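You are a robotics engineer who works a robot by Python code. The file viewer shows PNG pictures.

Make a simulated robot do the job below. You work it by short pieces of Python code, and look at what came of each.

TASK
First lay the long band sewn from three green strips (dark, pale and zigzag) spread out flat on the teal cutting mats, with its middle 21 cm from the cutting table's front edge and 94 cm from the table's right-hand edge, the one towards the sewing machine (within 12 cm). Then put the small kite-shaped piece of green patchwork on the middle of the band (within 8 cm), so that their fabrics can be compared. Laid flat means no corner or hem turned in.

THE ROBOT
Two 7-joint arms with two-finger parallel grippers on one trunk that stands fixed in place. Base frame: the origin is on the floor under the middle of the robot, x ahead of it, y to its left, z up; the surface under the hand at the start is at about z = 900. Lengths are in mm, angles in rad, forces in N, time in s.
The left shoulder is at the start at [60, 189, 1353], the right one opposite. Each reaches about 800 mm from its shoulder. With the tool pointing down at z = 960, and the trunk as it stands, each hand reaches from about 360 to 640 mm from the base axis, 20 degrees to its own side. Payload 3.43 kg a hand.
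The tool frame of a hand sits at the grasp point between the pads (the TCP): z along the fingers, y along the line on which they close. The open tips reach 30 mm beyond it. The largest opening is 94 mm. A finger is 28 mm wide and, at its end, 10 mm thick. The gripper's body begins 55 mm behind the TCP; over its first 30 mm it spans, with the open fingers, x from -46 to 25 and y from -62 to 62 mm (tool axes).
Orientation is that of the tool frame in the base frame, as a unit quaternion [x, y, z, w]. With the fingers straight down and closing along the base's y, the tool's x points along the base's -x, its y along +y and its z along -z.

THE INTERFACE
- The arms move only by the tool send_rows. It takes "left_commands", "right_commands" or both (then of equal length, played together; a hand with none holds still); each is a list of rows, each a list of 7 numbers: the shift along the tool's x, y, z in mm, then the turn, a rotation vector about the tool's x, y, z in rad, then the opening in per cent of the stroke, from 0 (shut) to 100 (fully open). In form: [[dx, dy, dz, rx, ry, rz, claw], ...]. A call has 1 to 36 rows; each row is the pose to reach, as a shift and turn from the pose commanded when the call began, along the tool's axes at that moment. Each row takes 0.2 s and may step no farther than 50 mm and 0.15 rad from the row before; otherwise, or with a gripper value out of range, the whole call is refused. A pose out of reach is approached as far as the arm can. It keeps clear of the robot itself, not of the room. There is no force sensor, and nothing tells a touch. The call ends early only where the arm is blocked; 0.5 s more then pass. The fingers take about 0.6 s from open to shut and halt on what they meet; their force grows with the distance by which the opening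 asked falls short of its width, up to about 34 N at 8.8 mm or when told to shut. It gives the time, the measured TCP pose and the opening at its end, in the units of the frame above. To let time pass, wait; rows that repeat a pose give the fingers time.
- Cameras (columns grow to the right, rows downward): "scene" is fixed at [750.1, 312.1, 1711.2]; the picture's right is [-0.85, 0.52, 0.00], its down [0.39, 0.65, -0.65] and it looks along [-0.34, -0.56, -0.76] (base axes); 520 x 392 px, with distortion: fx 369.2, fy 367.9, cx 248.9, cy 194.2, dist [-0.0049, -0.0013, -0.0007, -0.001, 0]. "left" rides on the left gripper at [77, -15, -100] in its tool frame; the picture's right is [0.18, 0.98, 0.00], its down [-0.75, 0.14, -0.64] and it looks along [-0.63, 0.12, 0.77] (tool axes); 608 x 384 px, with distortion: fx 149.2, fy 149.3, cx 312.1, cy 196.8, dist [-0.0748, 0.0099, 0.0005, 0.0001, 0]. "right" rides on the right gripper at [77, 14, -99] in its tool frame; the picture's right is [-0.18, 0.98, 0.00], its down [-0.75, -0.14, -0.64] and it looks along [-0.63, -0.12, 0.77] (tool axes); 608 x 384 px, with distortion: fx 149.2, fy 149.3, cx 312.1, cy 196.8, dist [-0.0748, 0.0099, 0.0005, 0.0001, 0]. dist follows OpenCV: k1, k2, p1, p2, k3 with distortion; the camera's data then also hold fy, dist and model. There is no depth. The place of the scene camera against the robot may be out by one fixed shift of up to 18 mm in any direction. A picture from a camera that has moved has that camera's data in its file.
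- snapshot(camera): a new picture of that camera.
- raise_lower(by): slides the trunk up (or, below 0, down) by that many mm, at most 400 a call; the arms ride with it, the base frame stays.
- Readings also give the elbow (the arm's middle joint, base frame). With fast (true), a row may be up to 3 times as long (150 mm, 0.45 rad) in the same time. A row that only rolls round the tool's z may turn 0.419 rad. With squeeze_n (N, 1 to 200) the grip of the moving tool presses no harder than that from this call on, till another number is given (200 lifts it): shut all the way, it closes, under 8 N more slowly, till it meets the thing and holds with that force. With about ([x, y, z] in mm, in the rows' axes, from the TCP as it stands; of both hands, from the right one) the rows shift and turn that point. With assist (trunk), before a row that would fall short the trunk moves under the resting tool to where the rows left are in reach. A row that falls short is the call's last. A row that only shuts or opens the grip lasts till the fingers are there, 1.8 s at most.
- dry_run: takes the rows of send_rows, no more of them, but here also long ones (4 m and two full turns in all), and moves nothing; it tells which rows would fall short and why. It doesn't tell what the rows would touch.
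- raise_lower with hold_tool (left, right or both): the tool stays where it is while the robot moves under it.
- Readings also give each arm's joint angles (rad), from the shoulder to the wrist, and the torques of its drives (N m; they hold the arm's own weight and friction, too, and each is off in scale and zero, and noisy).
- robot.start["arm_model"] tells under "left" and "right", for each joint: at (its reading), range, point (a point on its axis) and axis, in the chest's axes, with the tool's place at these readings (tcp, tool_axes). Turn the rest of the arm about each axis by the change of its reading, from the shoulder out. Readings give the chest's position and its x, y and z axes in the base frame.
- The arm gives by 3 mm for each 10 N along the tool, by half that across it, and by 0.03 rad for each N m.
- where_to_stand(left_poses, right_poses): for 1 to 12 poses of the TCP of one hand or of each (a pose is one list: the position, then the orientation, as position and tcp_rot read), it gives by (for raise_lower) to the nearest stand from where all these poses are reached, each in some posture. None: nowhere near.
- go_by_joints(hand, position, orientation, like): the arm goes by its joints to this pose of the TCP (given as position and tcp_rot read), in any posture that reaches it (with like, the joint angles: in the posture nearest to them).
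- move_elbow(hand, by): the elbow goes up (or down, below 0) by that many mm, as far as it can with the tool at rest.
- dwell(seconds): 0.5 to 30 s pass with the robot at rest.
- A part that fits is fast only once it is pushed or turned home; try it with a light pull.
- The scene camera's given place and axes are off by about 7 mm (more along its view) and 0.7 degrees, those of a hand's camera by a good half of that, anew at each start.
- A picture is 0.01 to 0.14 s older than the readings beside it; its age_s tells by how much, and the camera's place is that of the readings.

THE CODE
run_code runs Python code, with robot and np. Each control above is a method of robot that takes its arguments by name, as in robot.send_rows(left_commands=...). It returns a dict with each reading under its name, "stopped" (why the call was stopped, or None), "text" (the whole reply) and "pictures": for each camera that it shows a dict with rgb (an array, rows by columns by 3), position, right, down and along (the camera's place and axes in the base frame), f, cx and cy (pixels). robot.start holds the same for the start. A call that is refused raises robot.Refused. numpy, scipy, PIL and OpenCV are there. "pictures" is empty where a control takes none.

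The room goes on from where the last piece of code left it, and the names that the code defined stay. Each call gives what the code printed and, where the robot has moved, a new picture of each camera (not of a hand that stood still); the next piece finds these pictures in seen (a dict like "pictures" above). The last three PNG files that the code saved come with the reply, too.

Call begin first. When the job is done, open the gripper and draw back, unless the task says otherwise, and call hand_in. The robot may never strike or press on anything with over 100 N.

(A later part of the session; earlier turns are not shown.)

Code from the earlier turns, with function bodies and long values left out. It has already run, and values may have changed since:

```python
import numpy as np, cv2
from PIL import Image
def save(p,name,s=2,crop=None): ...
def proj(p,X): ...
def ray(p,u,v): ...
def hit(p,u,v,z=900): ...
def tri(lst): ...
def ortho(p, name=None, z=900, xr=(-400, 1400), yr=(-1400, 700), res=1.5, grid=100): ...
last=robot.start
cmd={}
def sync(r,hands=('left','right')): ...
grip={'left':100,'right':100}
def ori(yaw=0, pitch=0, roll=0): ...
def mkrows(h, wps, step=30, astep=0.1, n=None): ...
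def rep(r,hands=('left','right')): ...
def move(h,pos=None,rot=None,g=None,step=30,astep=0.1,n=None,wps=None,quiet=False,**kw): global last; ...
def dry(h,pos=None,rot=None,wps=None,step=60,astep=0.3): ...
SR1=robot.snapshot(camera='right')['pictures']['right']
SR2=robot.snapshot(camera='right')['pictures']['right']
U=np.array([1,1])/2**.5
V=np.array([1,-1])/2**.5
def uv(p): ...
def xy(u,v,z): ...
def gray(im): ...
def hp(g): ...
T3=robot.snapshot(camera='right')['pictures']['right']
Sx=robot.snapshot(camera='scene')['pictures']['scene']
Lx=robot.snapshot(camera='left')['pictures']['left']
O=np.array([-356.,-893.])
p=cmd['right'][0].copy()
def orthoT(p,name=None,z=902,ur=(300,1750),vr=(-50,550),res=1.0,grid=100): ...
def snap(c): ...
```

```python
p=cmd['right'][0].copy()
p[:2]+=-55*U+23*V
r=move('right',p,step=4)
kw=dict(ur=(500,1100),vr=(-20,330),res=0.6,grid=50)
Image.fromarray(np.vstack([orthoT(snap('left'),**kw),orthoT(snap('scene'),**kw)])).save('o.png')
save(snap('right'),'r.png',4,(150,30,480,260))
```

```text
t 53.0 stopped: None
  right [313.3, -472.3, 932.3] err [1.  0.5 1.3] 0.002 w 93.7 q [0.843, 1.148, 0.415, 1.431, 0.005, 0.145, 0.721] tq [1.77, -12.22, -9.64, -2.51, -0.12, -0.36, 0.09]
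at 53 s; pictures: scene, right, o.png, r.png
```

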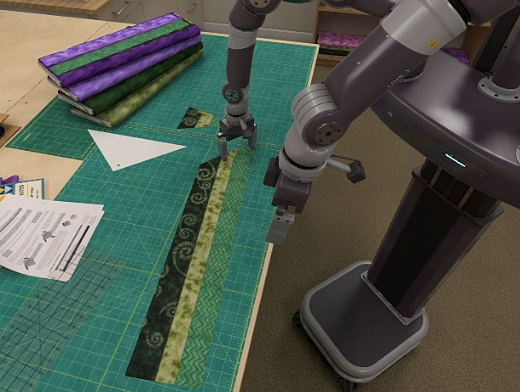

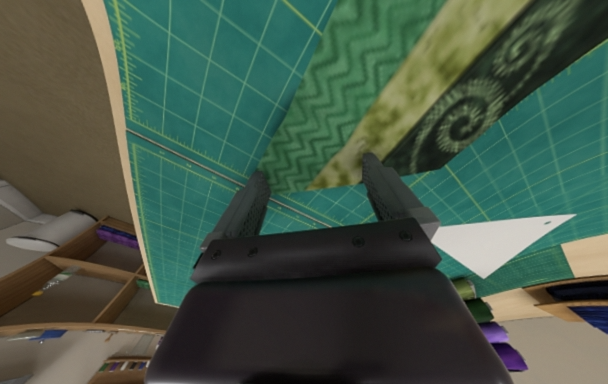

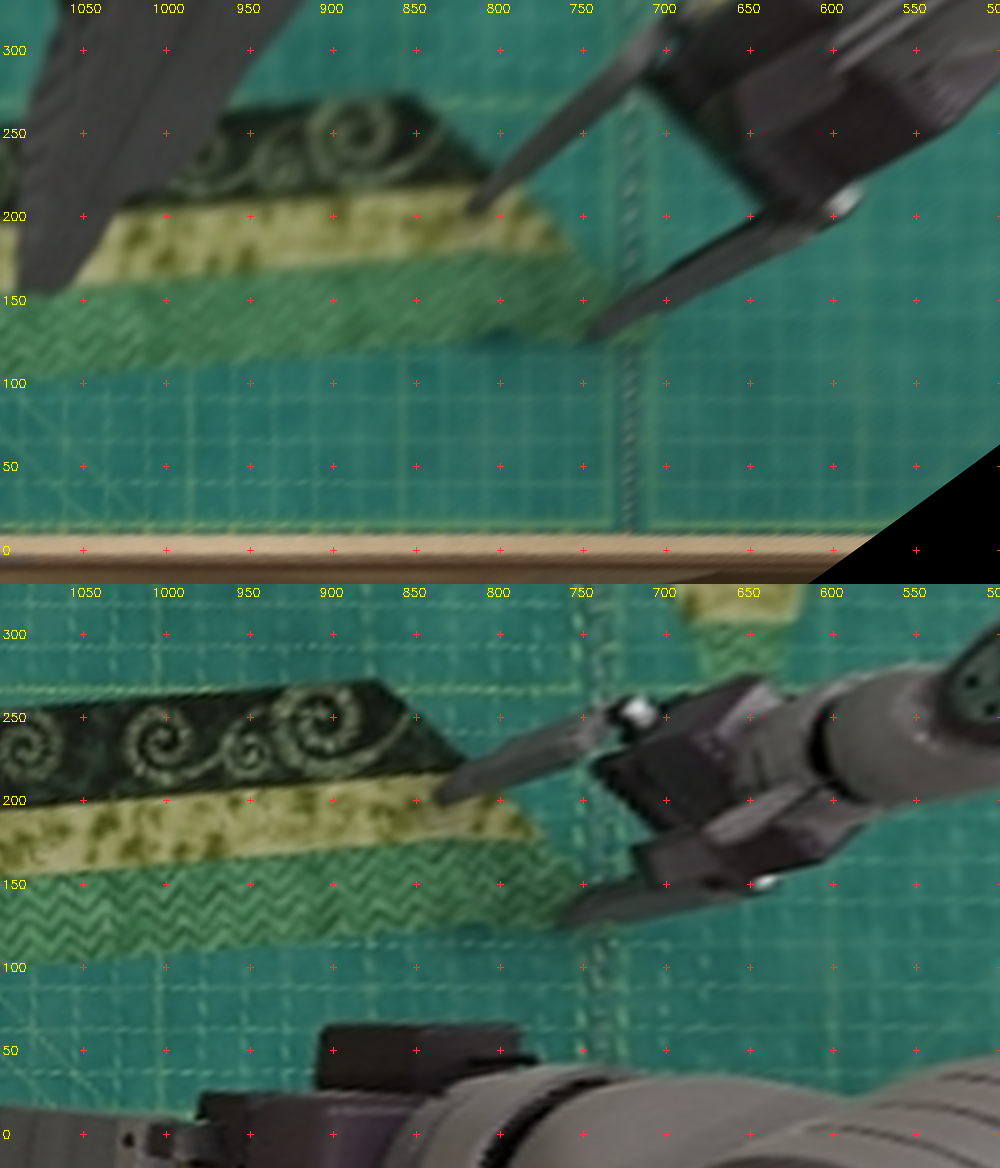

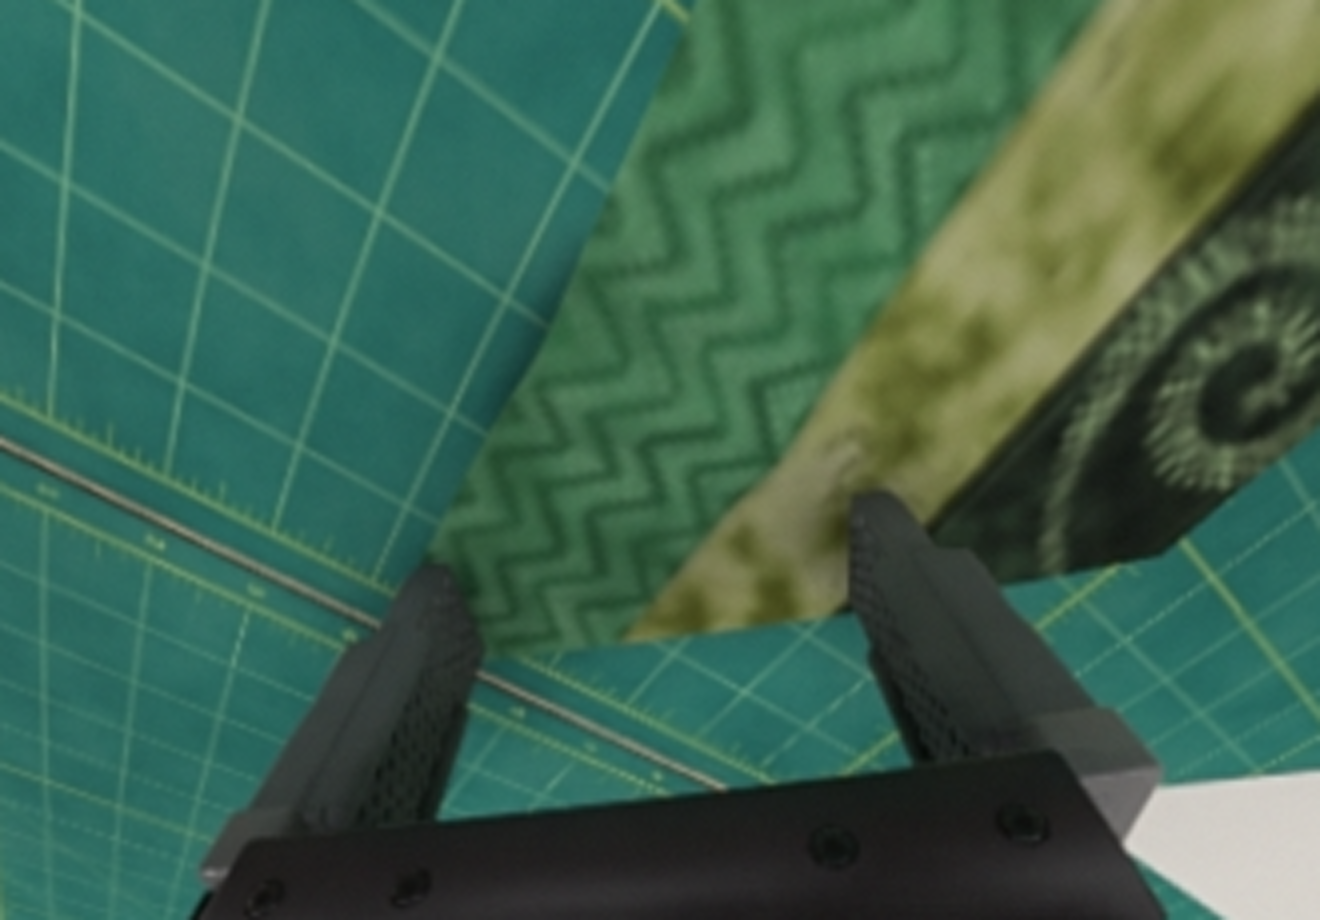

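```python
p=cmd['right'][0].copy()
p[:2]+=-75*U
r=move('right',p,ori(-86),step=4)
Image.fromarray(np.vstack([orthoT(snap('left'),**kw),orthoT(snap('scene'),**kw)])).save('o.png')
```

```text
t 57.2 stopped: None
  right [259.9, -524.3, 931.6] err [0.7 1.5 0.6] 0.003 w 93.7 q [1.035, 1.168, 0.398, 1.389, 0.007, 0.187, 0.461] tq [1.64, -12.84, -8.94, -1.91, -0.09, -0.54, -0.01]
at 57 s; pictures: scene, right, o.png
```

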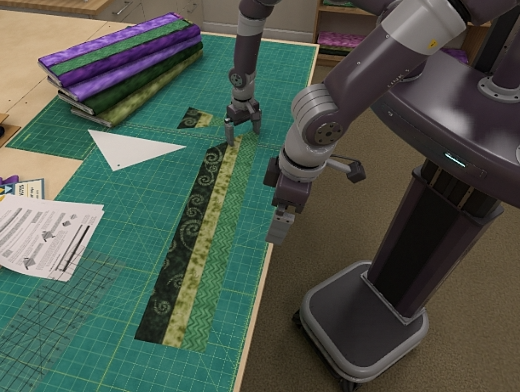

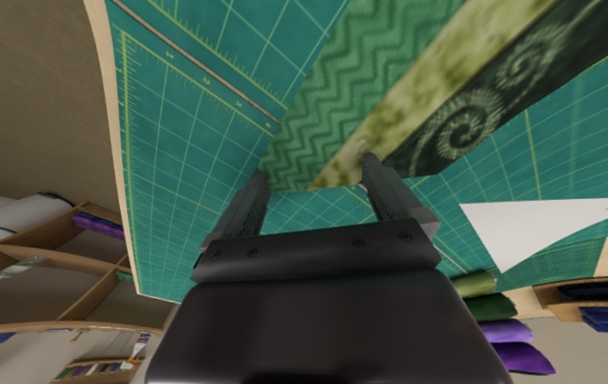

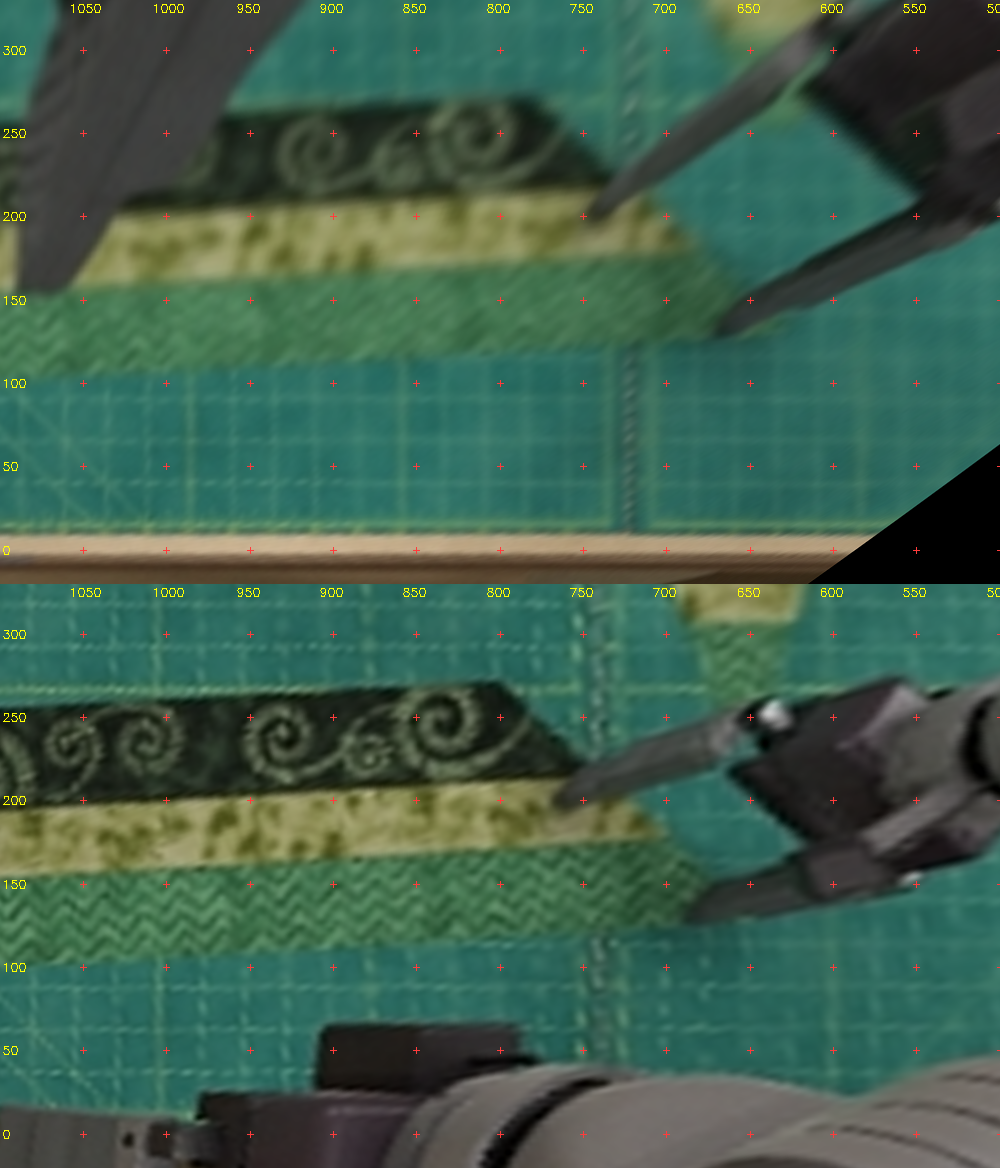

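```python
p=cmd['right'][0].copy()
p[:2]+=-80*U+3*V; p[2]=930.3
r=move('right',p,ori(-86.3),step=4)
kw=dict(ur=(450,1450),vr=(-20,450),res=0.8,grid=50)
Image.fromarray(np.vstack([orthoT(snap('left'),**kw),orthoT(snap('scene'),**kw)])).save('o.png')
```

```text
t 61.7 stopped: None
  right [206.3, -582.3, 932.3] err [1.5 2.2 2. ] 0.005 w 93.7 q [1.22, 1.232, 0.34, 1.279, 0.007, 0.291, 0.284] tq [2.07, -12.1, -8.96, -2.48, -0.28, -0.53, 0.06]
at 62 s; pictures: scene, right, o.png
```

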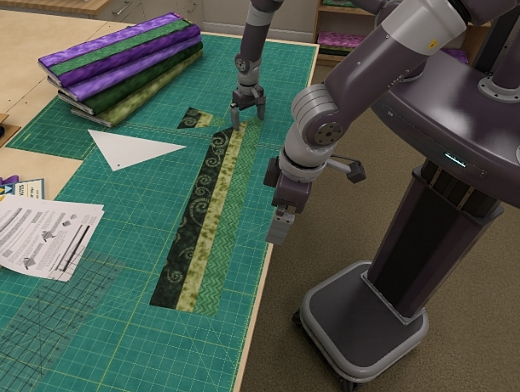

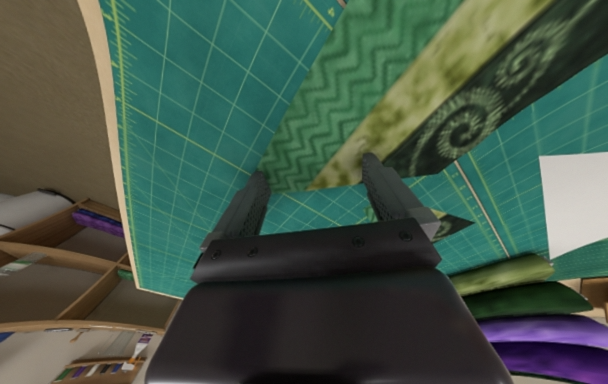

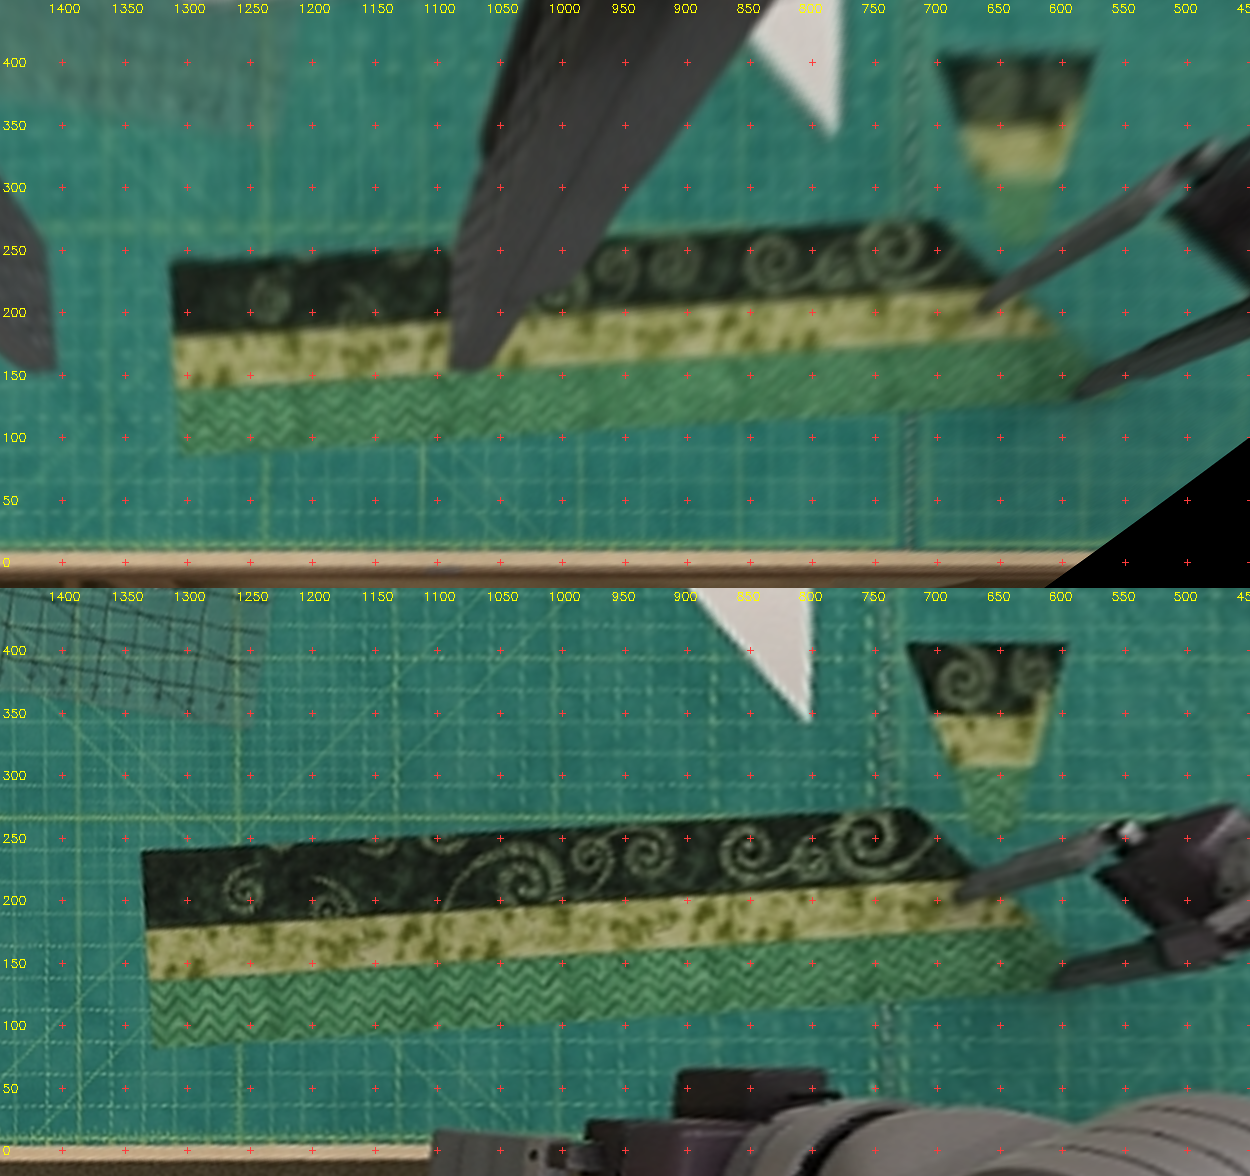

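```python
p=cmd['right'][0].copy()
r=move('right',wps=[(p+[1,1,4],None,None),(p+[1,1,20],None,None),(p+[1,1,170],None,None)],n=[2,3,6])
r=robot.raise_lower(by=-90); print(r['text']); sync(r)
print(robot.where_to_stand(right_poses=[list(xy(634,347,928))+list(ori(-45).as_quat()),list(xy(950,182,928))+list(ori(-135).as_quat())])['text'])
r=move('right',xy(634,320,1010),ori(-45),step=25)
K1=snap('right')
orthoT(K1,'o.png',z=907,ur=(450,850),vr=(100,480),res=0.4,grid=50)
save(snap('scene'),'s.png',3)
```

```text
t 64.4 stopped: None
  right [203.8, -582.7, 1098.7] err [-2.   0.8 -1.6] 0.004 w 93.7 q [1.22, 0.75, 0.325, 1.599, 0.0, 0.468, 0.29] tq [0.17, -13.88, -13.04, -4.1, 0.04, 0.02, 0.07]
clock: 66.1
left_position: [479.6, -20.6, 1114.1]
left_tcp_rot: [0.38, 0.921, -0.035, 0.081]
left_grip_width: 93.9
left_joint angles: [-0.431, 0.635, 0.141, 1.655, 0.12, 0.546, -0.452]
left_joint torques: [-0.59, -14.85, -7.83, -6.98, 0.09, 0.01, -0.06]
left_elbow: [269.0, 92.7, 1497.7]
right_position: [204.8, -582.9, 1010.1]
right_tcp_rot: [0.685, 0.728, 0.001, -0.001]
right_grip_width: 93.7
right_joint angles: [1.222, 0.749, 0.332, 1.592, 0.002, 0.466, 0.288]
right_joint torques: [-0.13, -13.7, -12.32, -3.99, 0.08, -0.01, 0.05]
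right_elbow: [150.3, -437.7, 1443.4]
trunk travel left (down, up): [-852.0, 138.0]
chest position: [0.8, -2.5, 1280.6]
chest axes: [[1.0, 0.0, -0.001], [0.0, 1.0, 0.0016], [0.001, -0.0016, 1.0]]
by: None
t 68.2 stopped: None
  right [317.7, -671.5, 1008.9] err [-0.9 -0.5 -1.1] 0.004 w 93.7 q [1.08, 1.19, 0.072, 0.97, 0.003, 0.902, -0.297] tq [0.44, -18.04, -14.48, -5.26, 0.14, -0.11, 0.06]
at 68 s; pictures: scene, right, left, o.png, s.png
```

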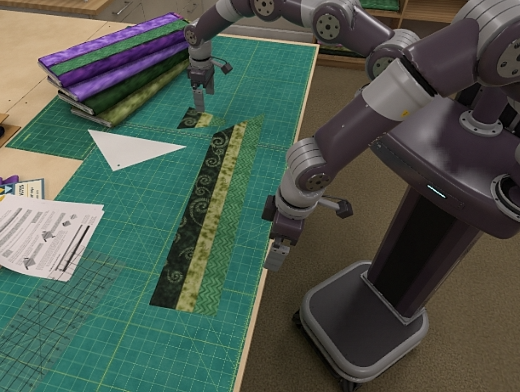

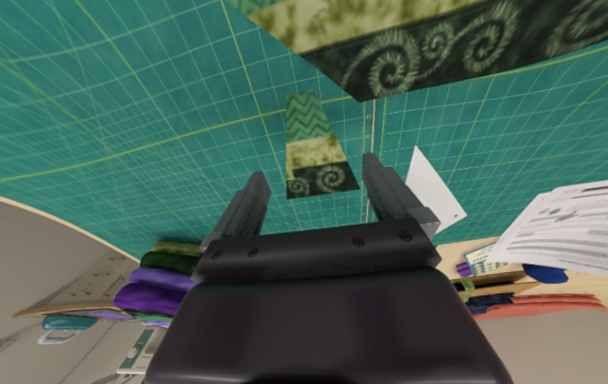

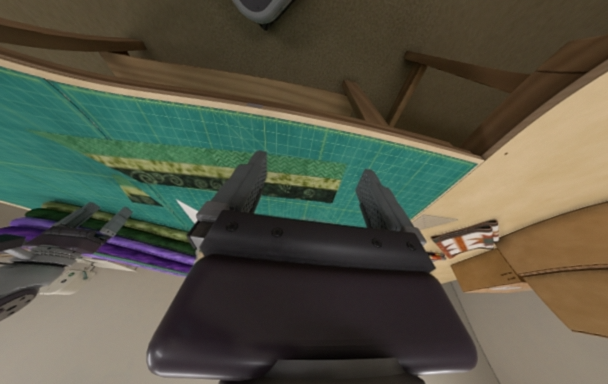

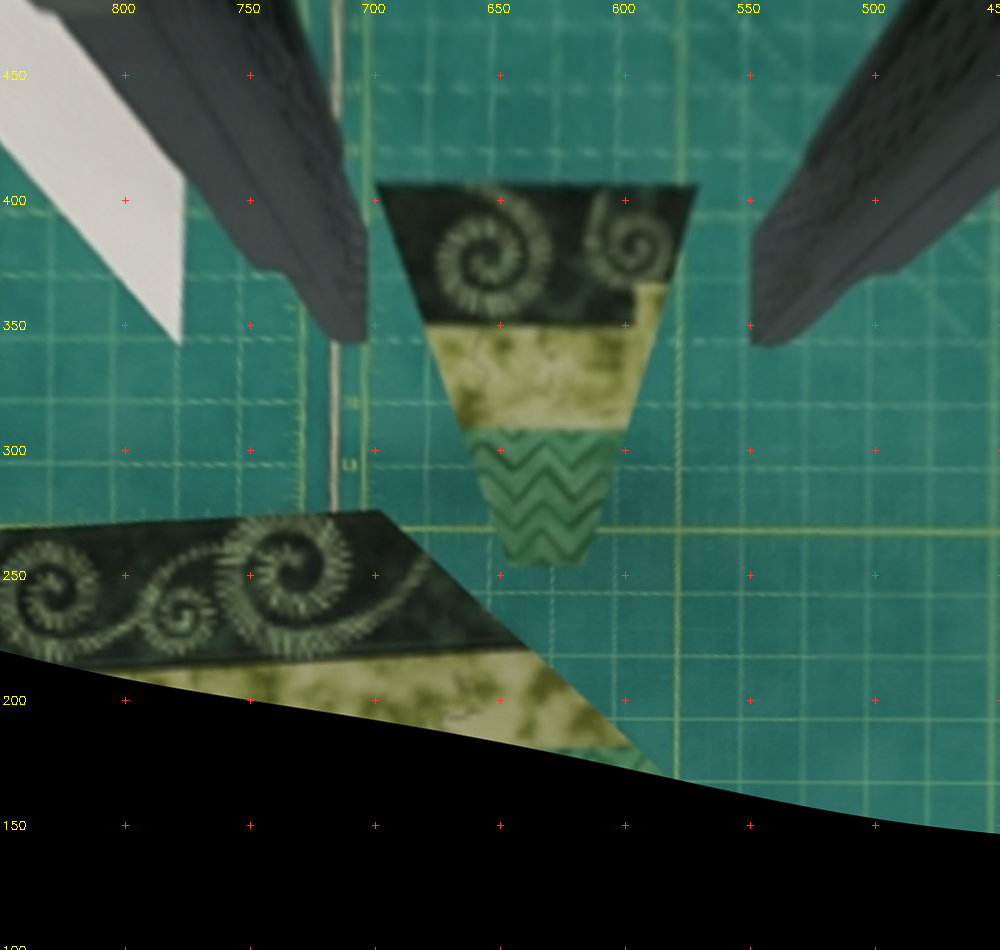

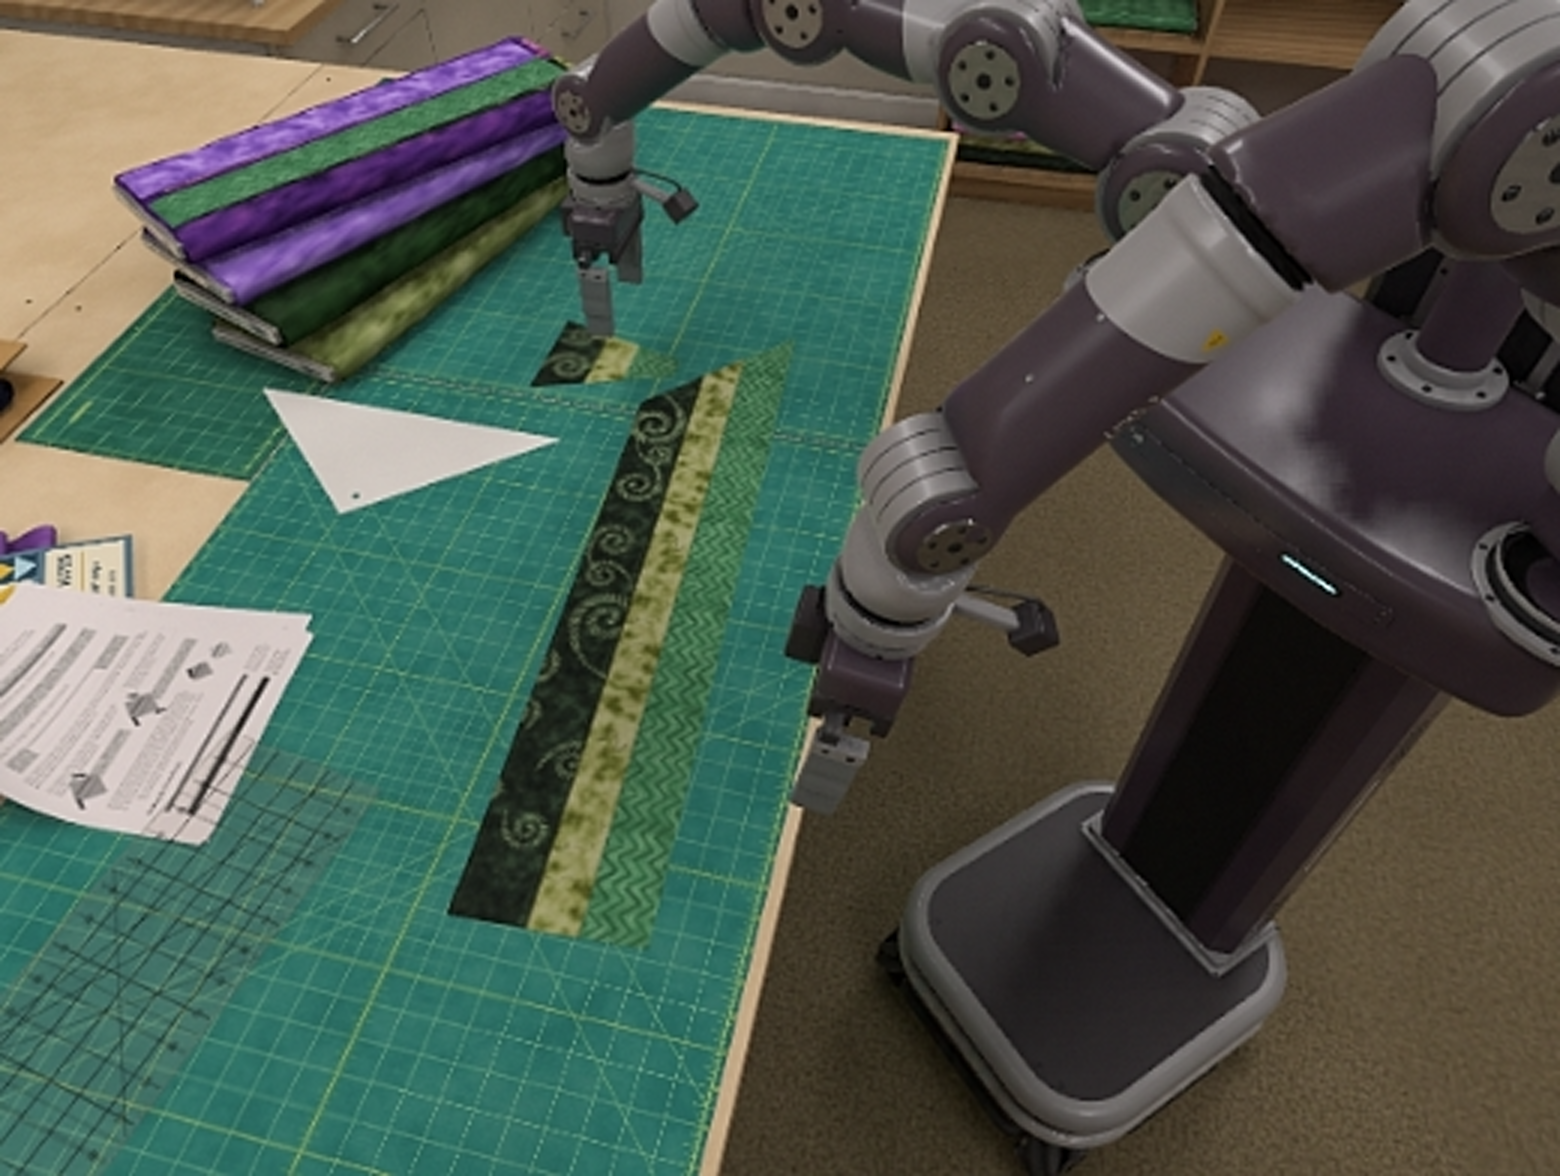

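```python
dry('right',wps=[(xy(634,347,960),None,None),(xy(634,347,928),None,None),(xy(634,347,1000),None,None),(xy(950,182,1000),ori(-135),None),(xy(950,182,928),None,None)])
r=move('right',xy(634,347,950),ori(-45),g=38,step=12)
for z in (940,936,934,932,930.5):
    r=move('right',xy(634,347,z),quiet=True)
    print(z,r['right_position'],uv(r['right_position']),r['right_joint torques'],r['right_grip_width'])
save(snap('right'),'r.png',4,(150,30,480,260))
```

```text
right hand would fall short: row 1, 2, 3, 4 (row 1: joint 6 at its end (1 is at the shoulder); short by 16.0 mm and 0.0 rad; another posture of the arm reaches the last pose; with assist the robot looks for a place from which the rows are in reach)
t 70.3 stopped: None
  right [332.6, -683.9, 963.6] err [-5.1  6.2 13.6] 0.006 w 45.9 q [1.07, 1.405, 0.016, 0.761, 0.003, 0.951, -0.286] tq [0.29, -18.07, -15.24, -5.62, 0.08, 0.07, 0.03]
940 [331.3, -683.0, 953.8] [634.5 337.5] [0.05, -18.73, -15.0, -5.61, 0.08, -0.05, 0.07] 36.0
936 [333.2, -683.0, 949.5] [635.8 338.8] [-0.01, -18.86, -14.92, -5.68, 0.12, -0.13, 0.02] 36.0
934 [331.9, -681.8, 946.6] [635.8 337.1] [0.01, -18.86, -14.85, -5.34, 0.09, -0.17, 0.01] 36.0
932 [332.3, -684.1, 945.2] [634.4 339. ] [-0.92, -17.7, -15.25, -5.67, 0.05, 0.05, 0.07] 36.0
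930.5 [332.3, -683.9, 942.8] [634.6 338.8] [0.32, -18.25, -14.86, -5.87, 0.13, -0.12, -0.01] 36.0
at 73 s; pictures: scene, right, r.png
```

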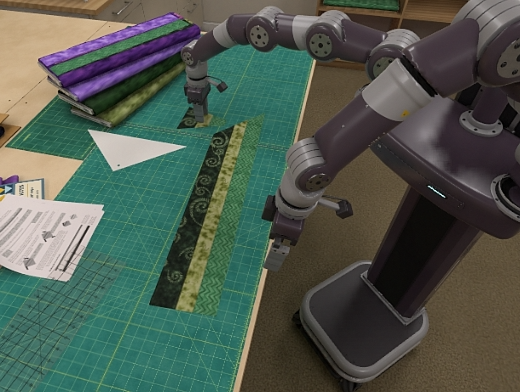

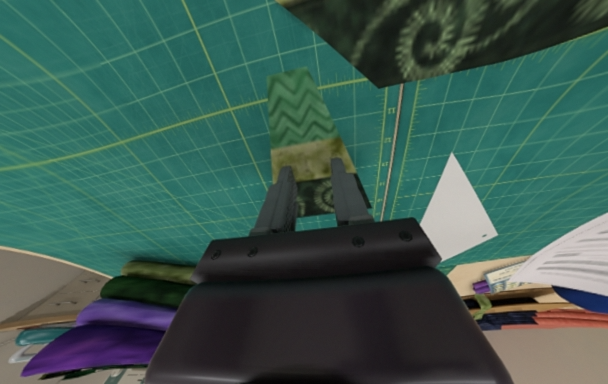

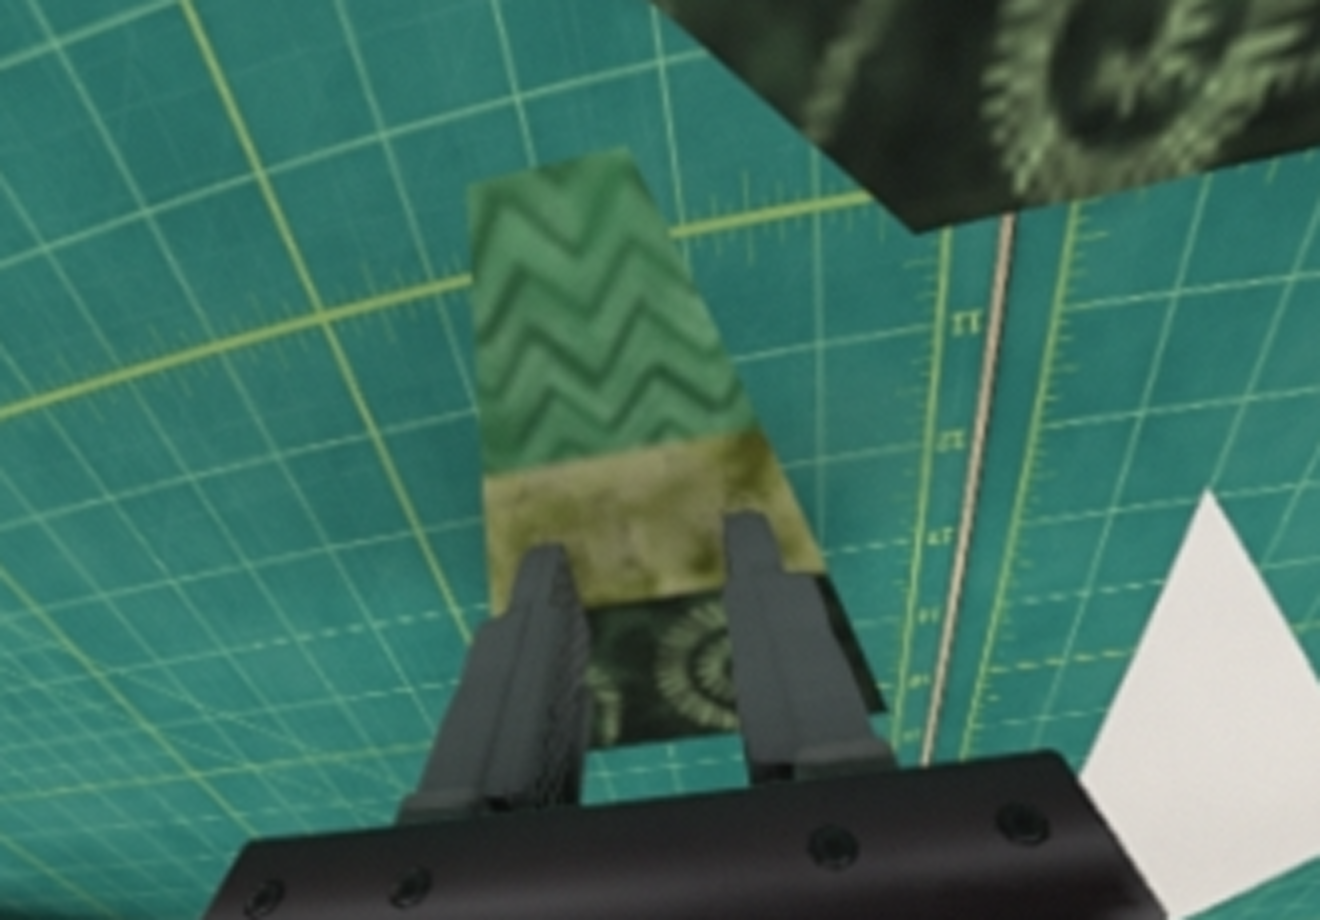

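```python
print(last['text'])
sync(last,('right',)); grip['right']=38
dry('right',wps=[(xy(634,342,945),ori(-45,2),None),(xy(634,342,927),None,None),(xy(634,342,990),None,None),(xy(950,182,990),ori(-135),None),(xy(950,182,928),None,None)])
```

```text
clock: 73.2
left_position: [480.0, -20.7, 1111.3]
left_tcp_rot: [0.38, 0.921, -0.035, 0.081]
left_grip_width: 93.9
left_joint angles: [-0.431, 0.635, 0.141, 1.656, 0.122, 0.545, -0.452]
left_joint torques: [-0.45, -15.56, -8.02, -6.6, 0.06, 0.05, -0.08]
left_elbow: [269.0, 92.7, 1497.7]
right_position: [332.3, -683.9, 942.8]
right_tcp_rot: [0.383, 0.924, -0.001, 0.002]
right_grip_width: 36.0
right_joint angles: [1.07, 1.471, 0.003, 0.705, 0.003, 0.955, -0.286]
right_joint torques: [0.32, -18.25, -14.86, -5.87, 0.13, -0.12, -0.01]
right_elbow: [209.7, -470.6, 1279.7]
right joints allow a turn about the tool's z of: [3.142, -2.618]
trunk travel left (down, up): [-853.0, 137.0]
chest position: [2.8, -3.2, 1281.4]
chest axes: [[1.0, 0.0, -0.0016], [0.0, 1.0, 0.0021], [0.0016, -0.0021, 1.0]]
every row is in reach
at 73 s; pictures: scene
```

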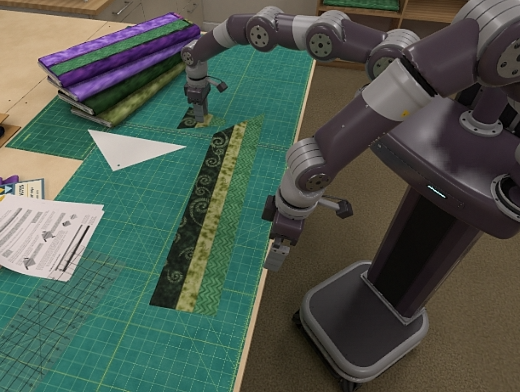

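```python
r=move('right',xy(634,342,945),ori(-45,2),n=2)
for z in (939,936,934,932,930.5,929):
    r=move('right',xy(634,342,z),quiet=True)
    e=r['right_position'][2]-z
    print(z,r['right_position'],uv(r['right_position']),round(e,1),r['right_joint torques'],r['right_joint angles'])
    if e>2.0 and r['right_joint torques'][1]>-16.5: break
save(snap('right'),'r.png',4,(150,30,480,260))
```

```text
t 74.1 stopped: None
  right [334.8, -685.4, 946.4] err [0.7 1.1 1.4] 0.004 w 36.0 q [1.072, 1.447, 0.017, 0.73, 0.016, 0.915, -0.295] tq [0.27, -17.76, -15.19, -5.9, 0.08, 0.05, 0.01]
939 [333.7, -686.7, 939.8] [633.6 341.8] 0.8 [-0.19, -18.51, -14.7, -5.25, 0.11, -0.17, 0.02] [1.073, 1.468, 0.012, 0.712, 0.016, 0.916, -0.297]
936 [332.6, -686.8, 937.2] [632.7 341.1] 1.2 [0.18, -18.63, -14.82, -5.49, 0.06, -0.18, 0.03] [1.073, 1.482, 0.01, 0.7, 0.016, 0.918, -0.297]
934 [334.5, -686.8, 935.4] [634.1 342.5] 1.4 [-0.34, -18.34, -15.36, -5.75, 0.07, -0.14, 0.06] [1.072, 1.492, 0.007, 0.691, 0.014, 0.922, -0.295]
932 [333.1, -687.2, 933.1] [632.8 341.7] 1.1 [-0.55, -17.02, -13.02, -4.47, 0.18, 0.04, 0.1] [1.073, 1.497, 0.007, 0.686, 0.014, 0.92, -0.295]
930.5 [333.1, -687.2, 933.0] [632.8 341.7] 2.5 [-1.05, -15.06, -11.7, -4.05, 0.27, 0.24, 0.11] [1.072, 1.499, 0.005, 0.684, 0.012, 0.92, -0.295]
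at 77 s; pictures: scene, right, r.png
```

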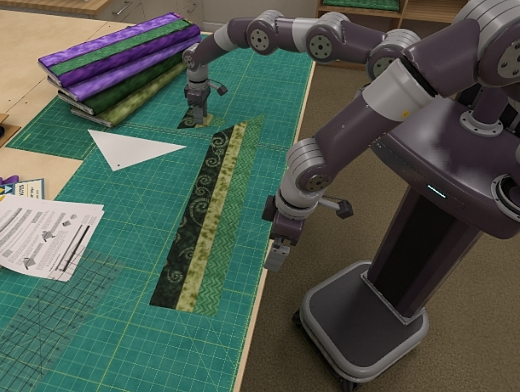

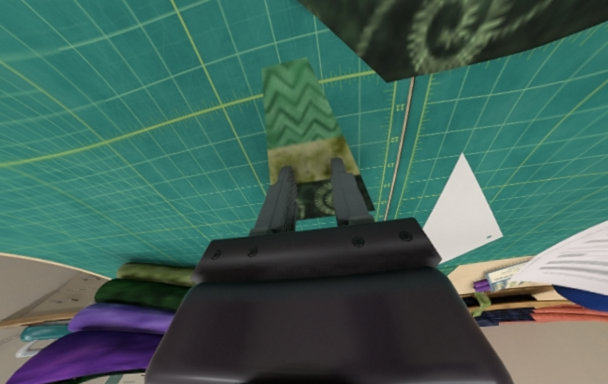

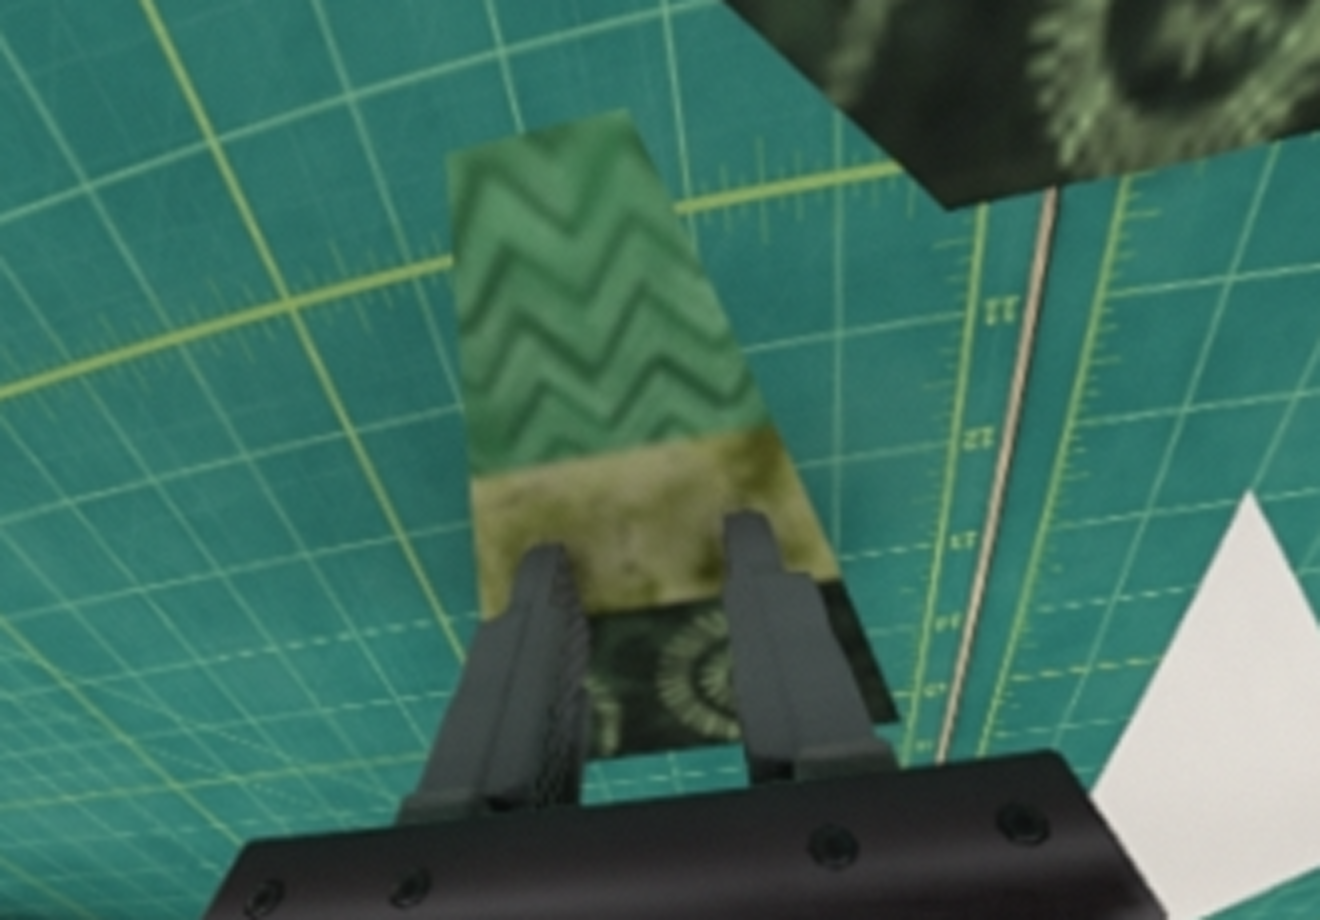

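```python
r=move('right',g=20,n=3)
a=snap('right')
r=move('right',wps=[(None,None,0),(None,None,0)],n=[3,2])
b=snap('right')
save(a,'a.png',4,(180,30,450,260)); save(b,'b.png',4,(180,30,450,260))
```

```text
t 77.9 stopped: None
  right [332.7, -687.3, 933.1] err [-1.4 -0.8  2.6] 0.002 w 18.7 q [1.073, 1.494, 0.01, 0.691, 0.016, 0.911, -0.298] tq [0.49, -15.71, -12.45, -4.63, -0.08, -0.26, 0.02]
t 79.7 stopped: None
  right [333.0, -687.1, 933.1] err [-1.1 -0.6  2.6] 0.002 w 0.0 q [1.072, 1.494, 0.009, 0.691, 0.01, 0.913, -0.293] tq [-0.13, -15.69, -12.36, -4.22, 0.13, -0.11, 0.05]
at 80 s; pictures: scene, right, a.png, b.png
```

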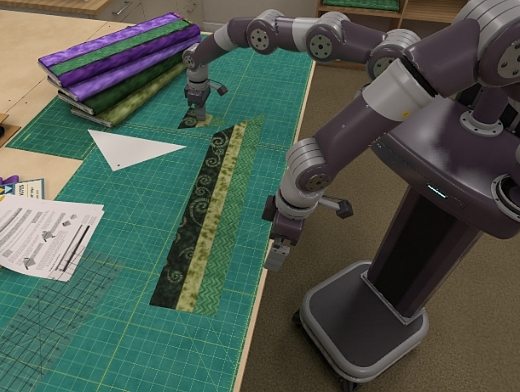

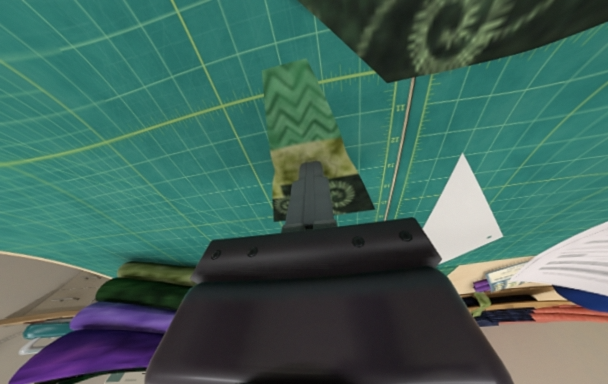

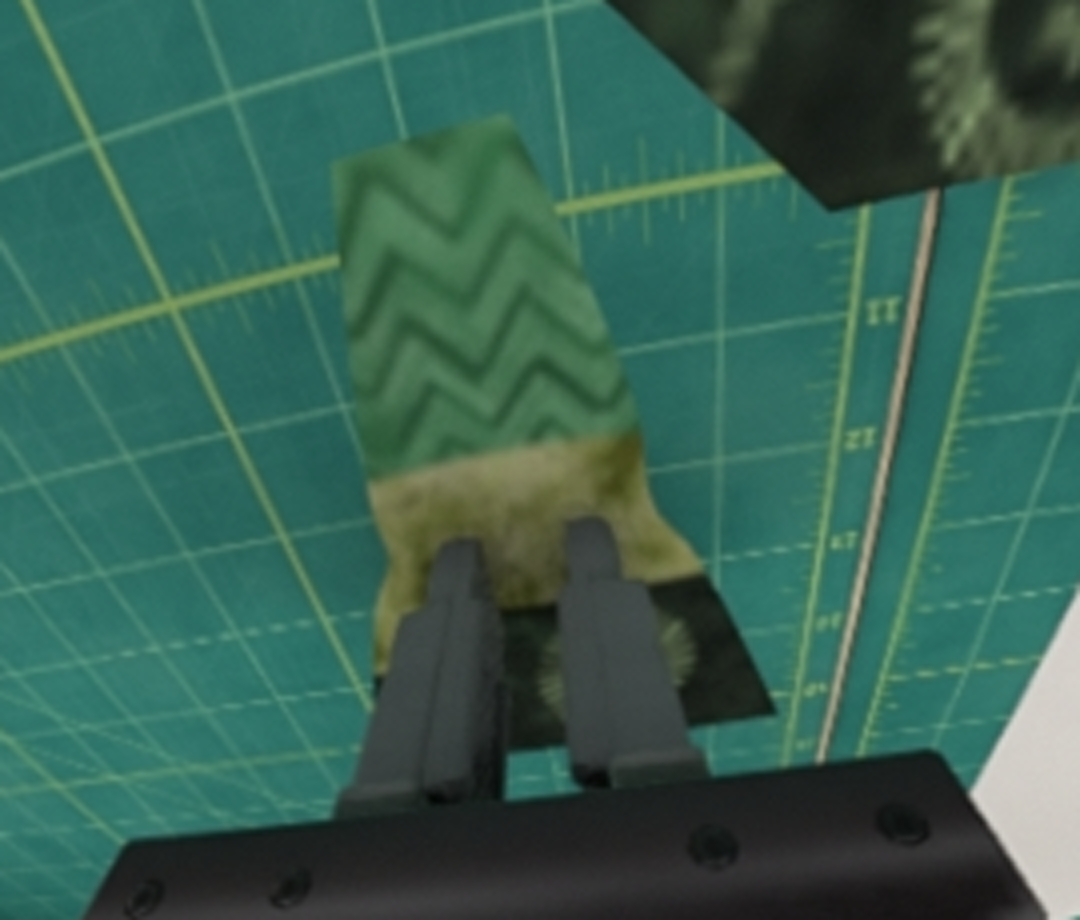

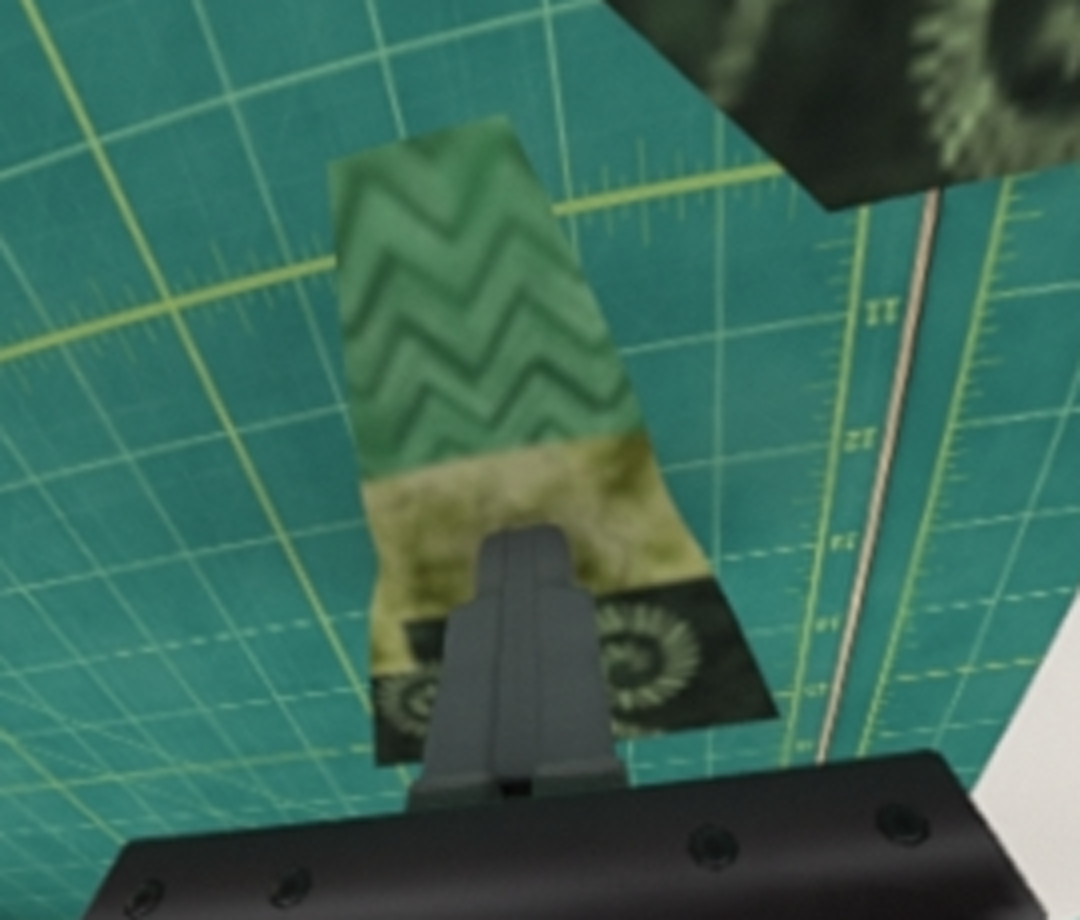

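```python
r=move('right',xy(634,342,953),step=5)
save(snap('right'),'b.png',4,(180,30,450,260))
save(snap('scene'),'s.png',8,(160,70,280,160))
```

```text
t 81.1 stopped: None
  right [333.6, -687.2, 954.0] err [-0.5 -0.7  1. ] 0.001 w 0.0 q [1.072, 1.422, 0.024, 0.745, 0.01, 0.915, -0.293] tq [-0.3, -17.57, -15.64, -5.99, 0.06, -0.05, 0.06]
at 81 s; pictures: scene, right, b.png, s.png
```

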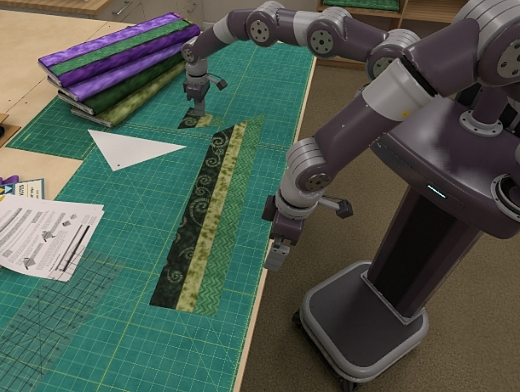

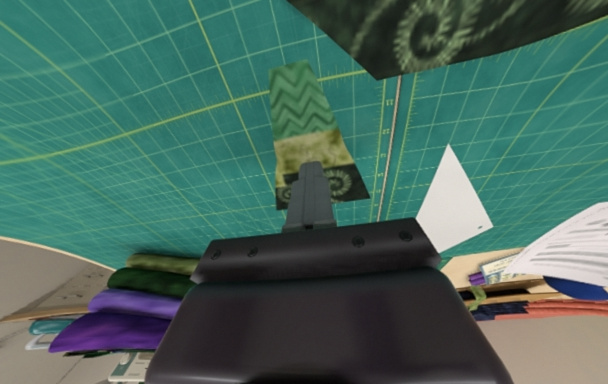

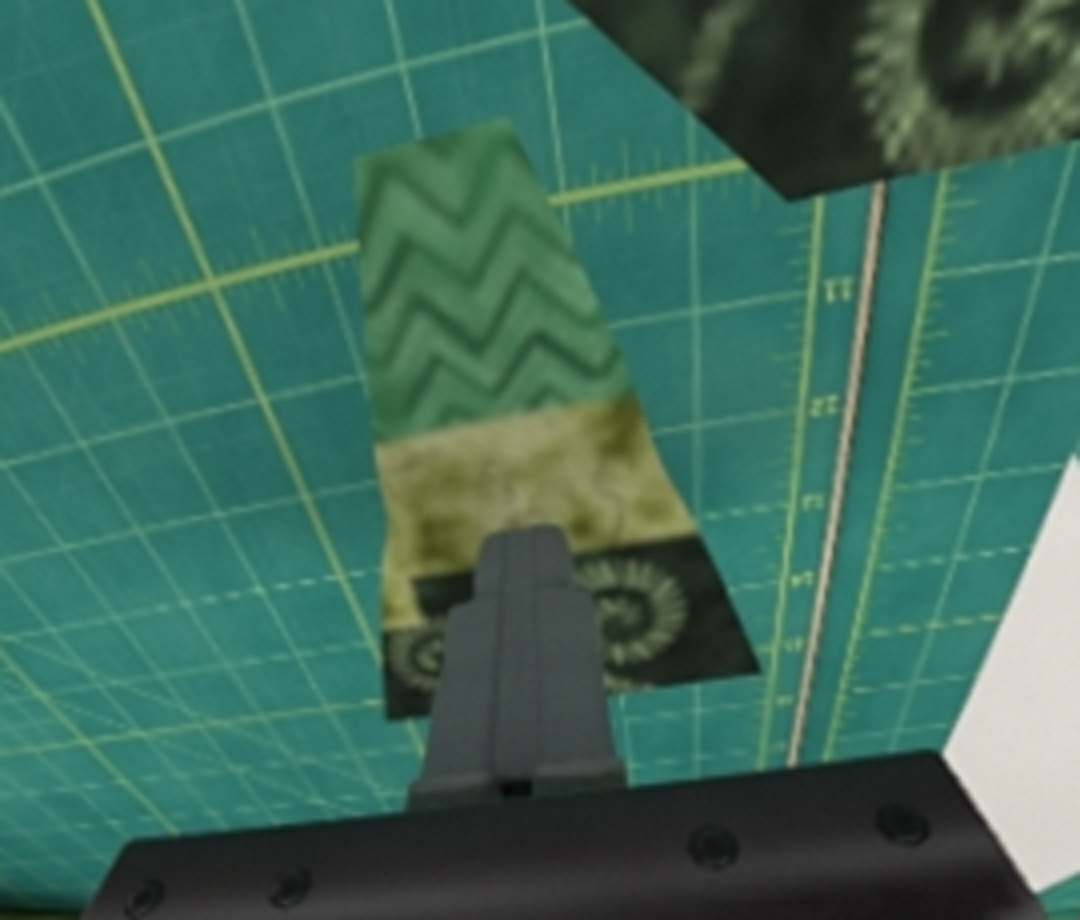

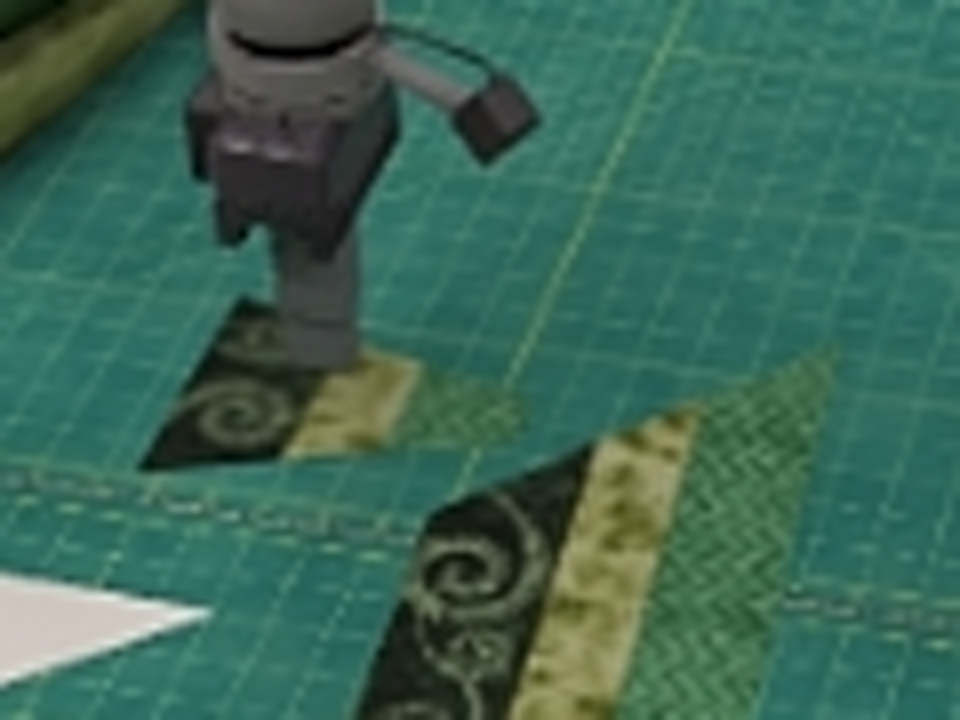

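```python
r=move('right',xy(634,330,990),g=100,step=10)
K2=snap('right')
kw2=dict(z=907,ur=(520,760),vr=(220,450),res=0.35,grid=50)
Image.fromarray(np.hstack([orthoT(K1,**kw2),orthoT(K2,**kw2)])).save('o.png')
```

```text
t 82.3 stopped: None
  right [325.7, -678.9, 992.1] err [ 0.  -0.9  2.1] 0.003 w 94.0 q [1.077, 1.244, 0.079, 0.908, 0.01, 0.874, -0.298] tq [0.21, -17.53, -15.34, -5.7, 0.12, -0.01, 0.01]
at 82 s; pictures: scene, right, o.png
```

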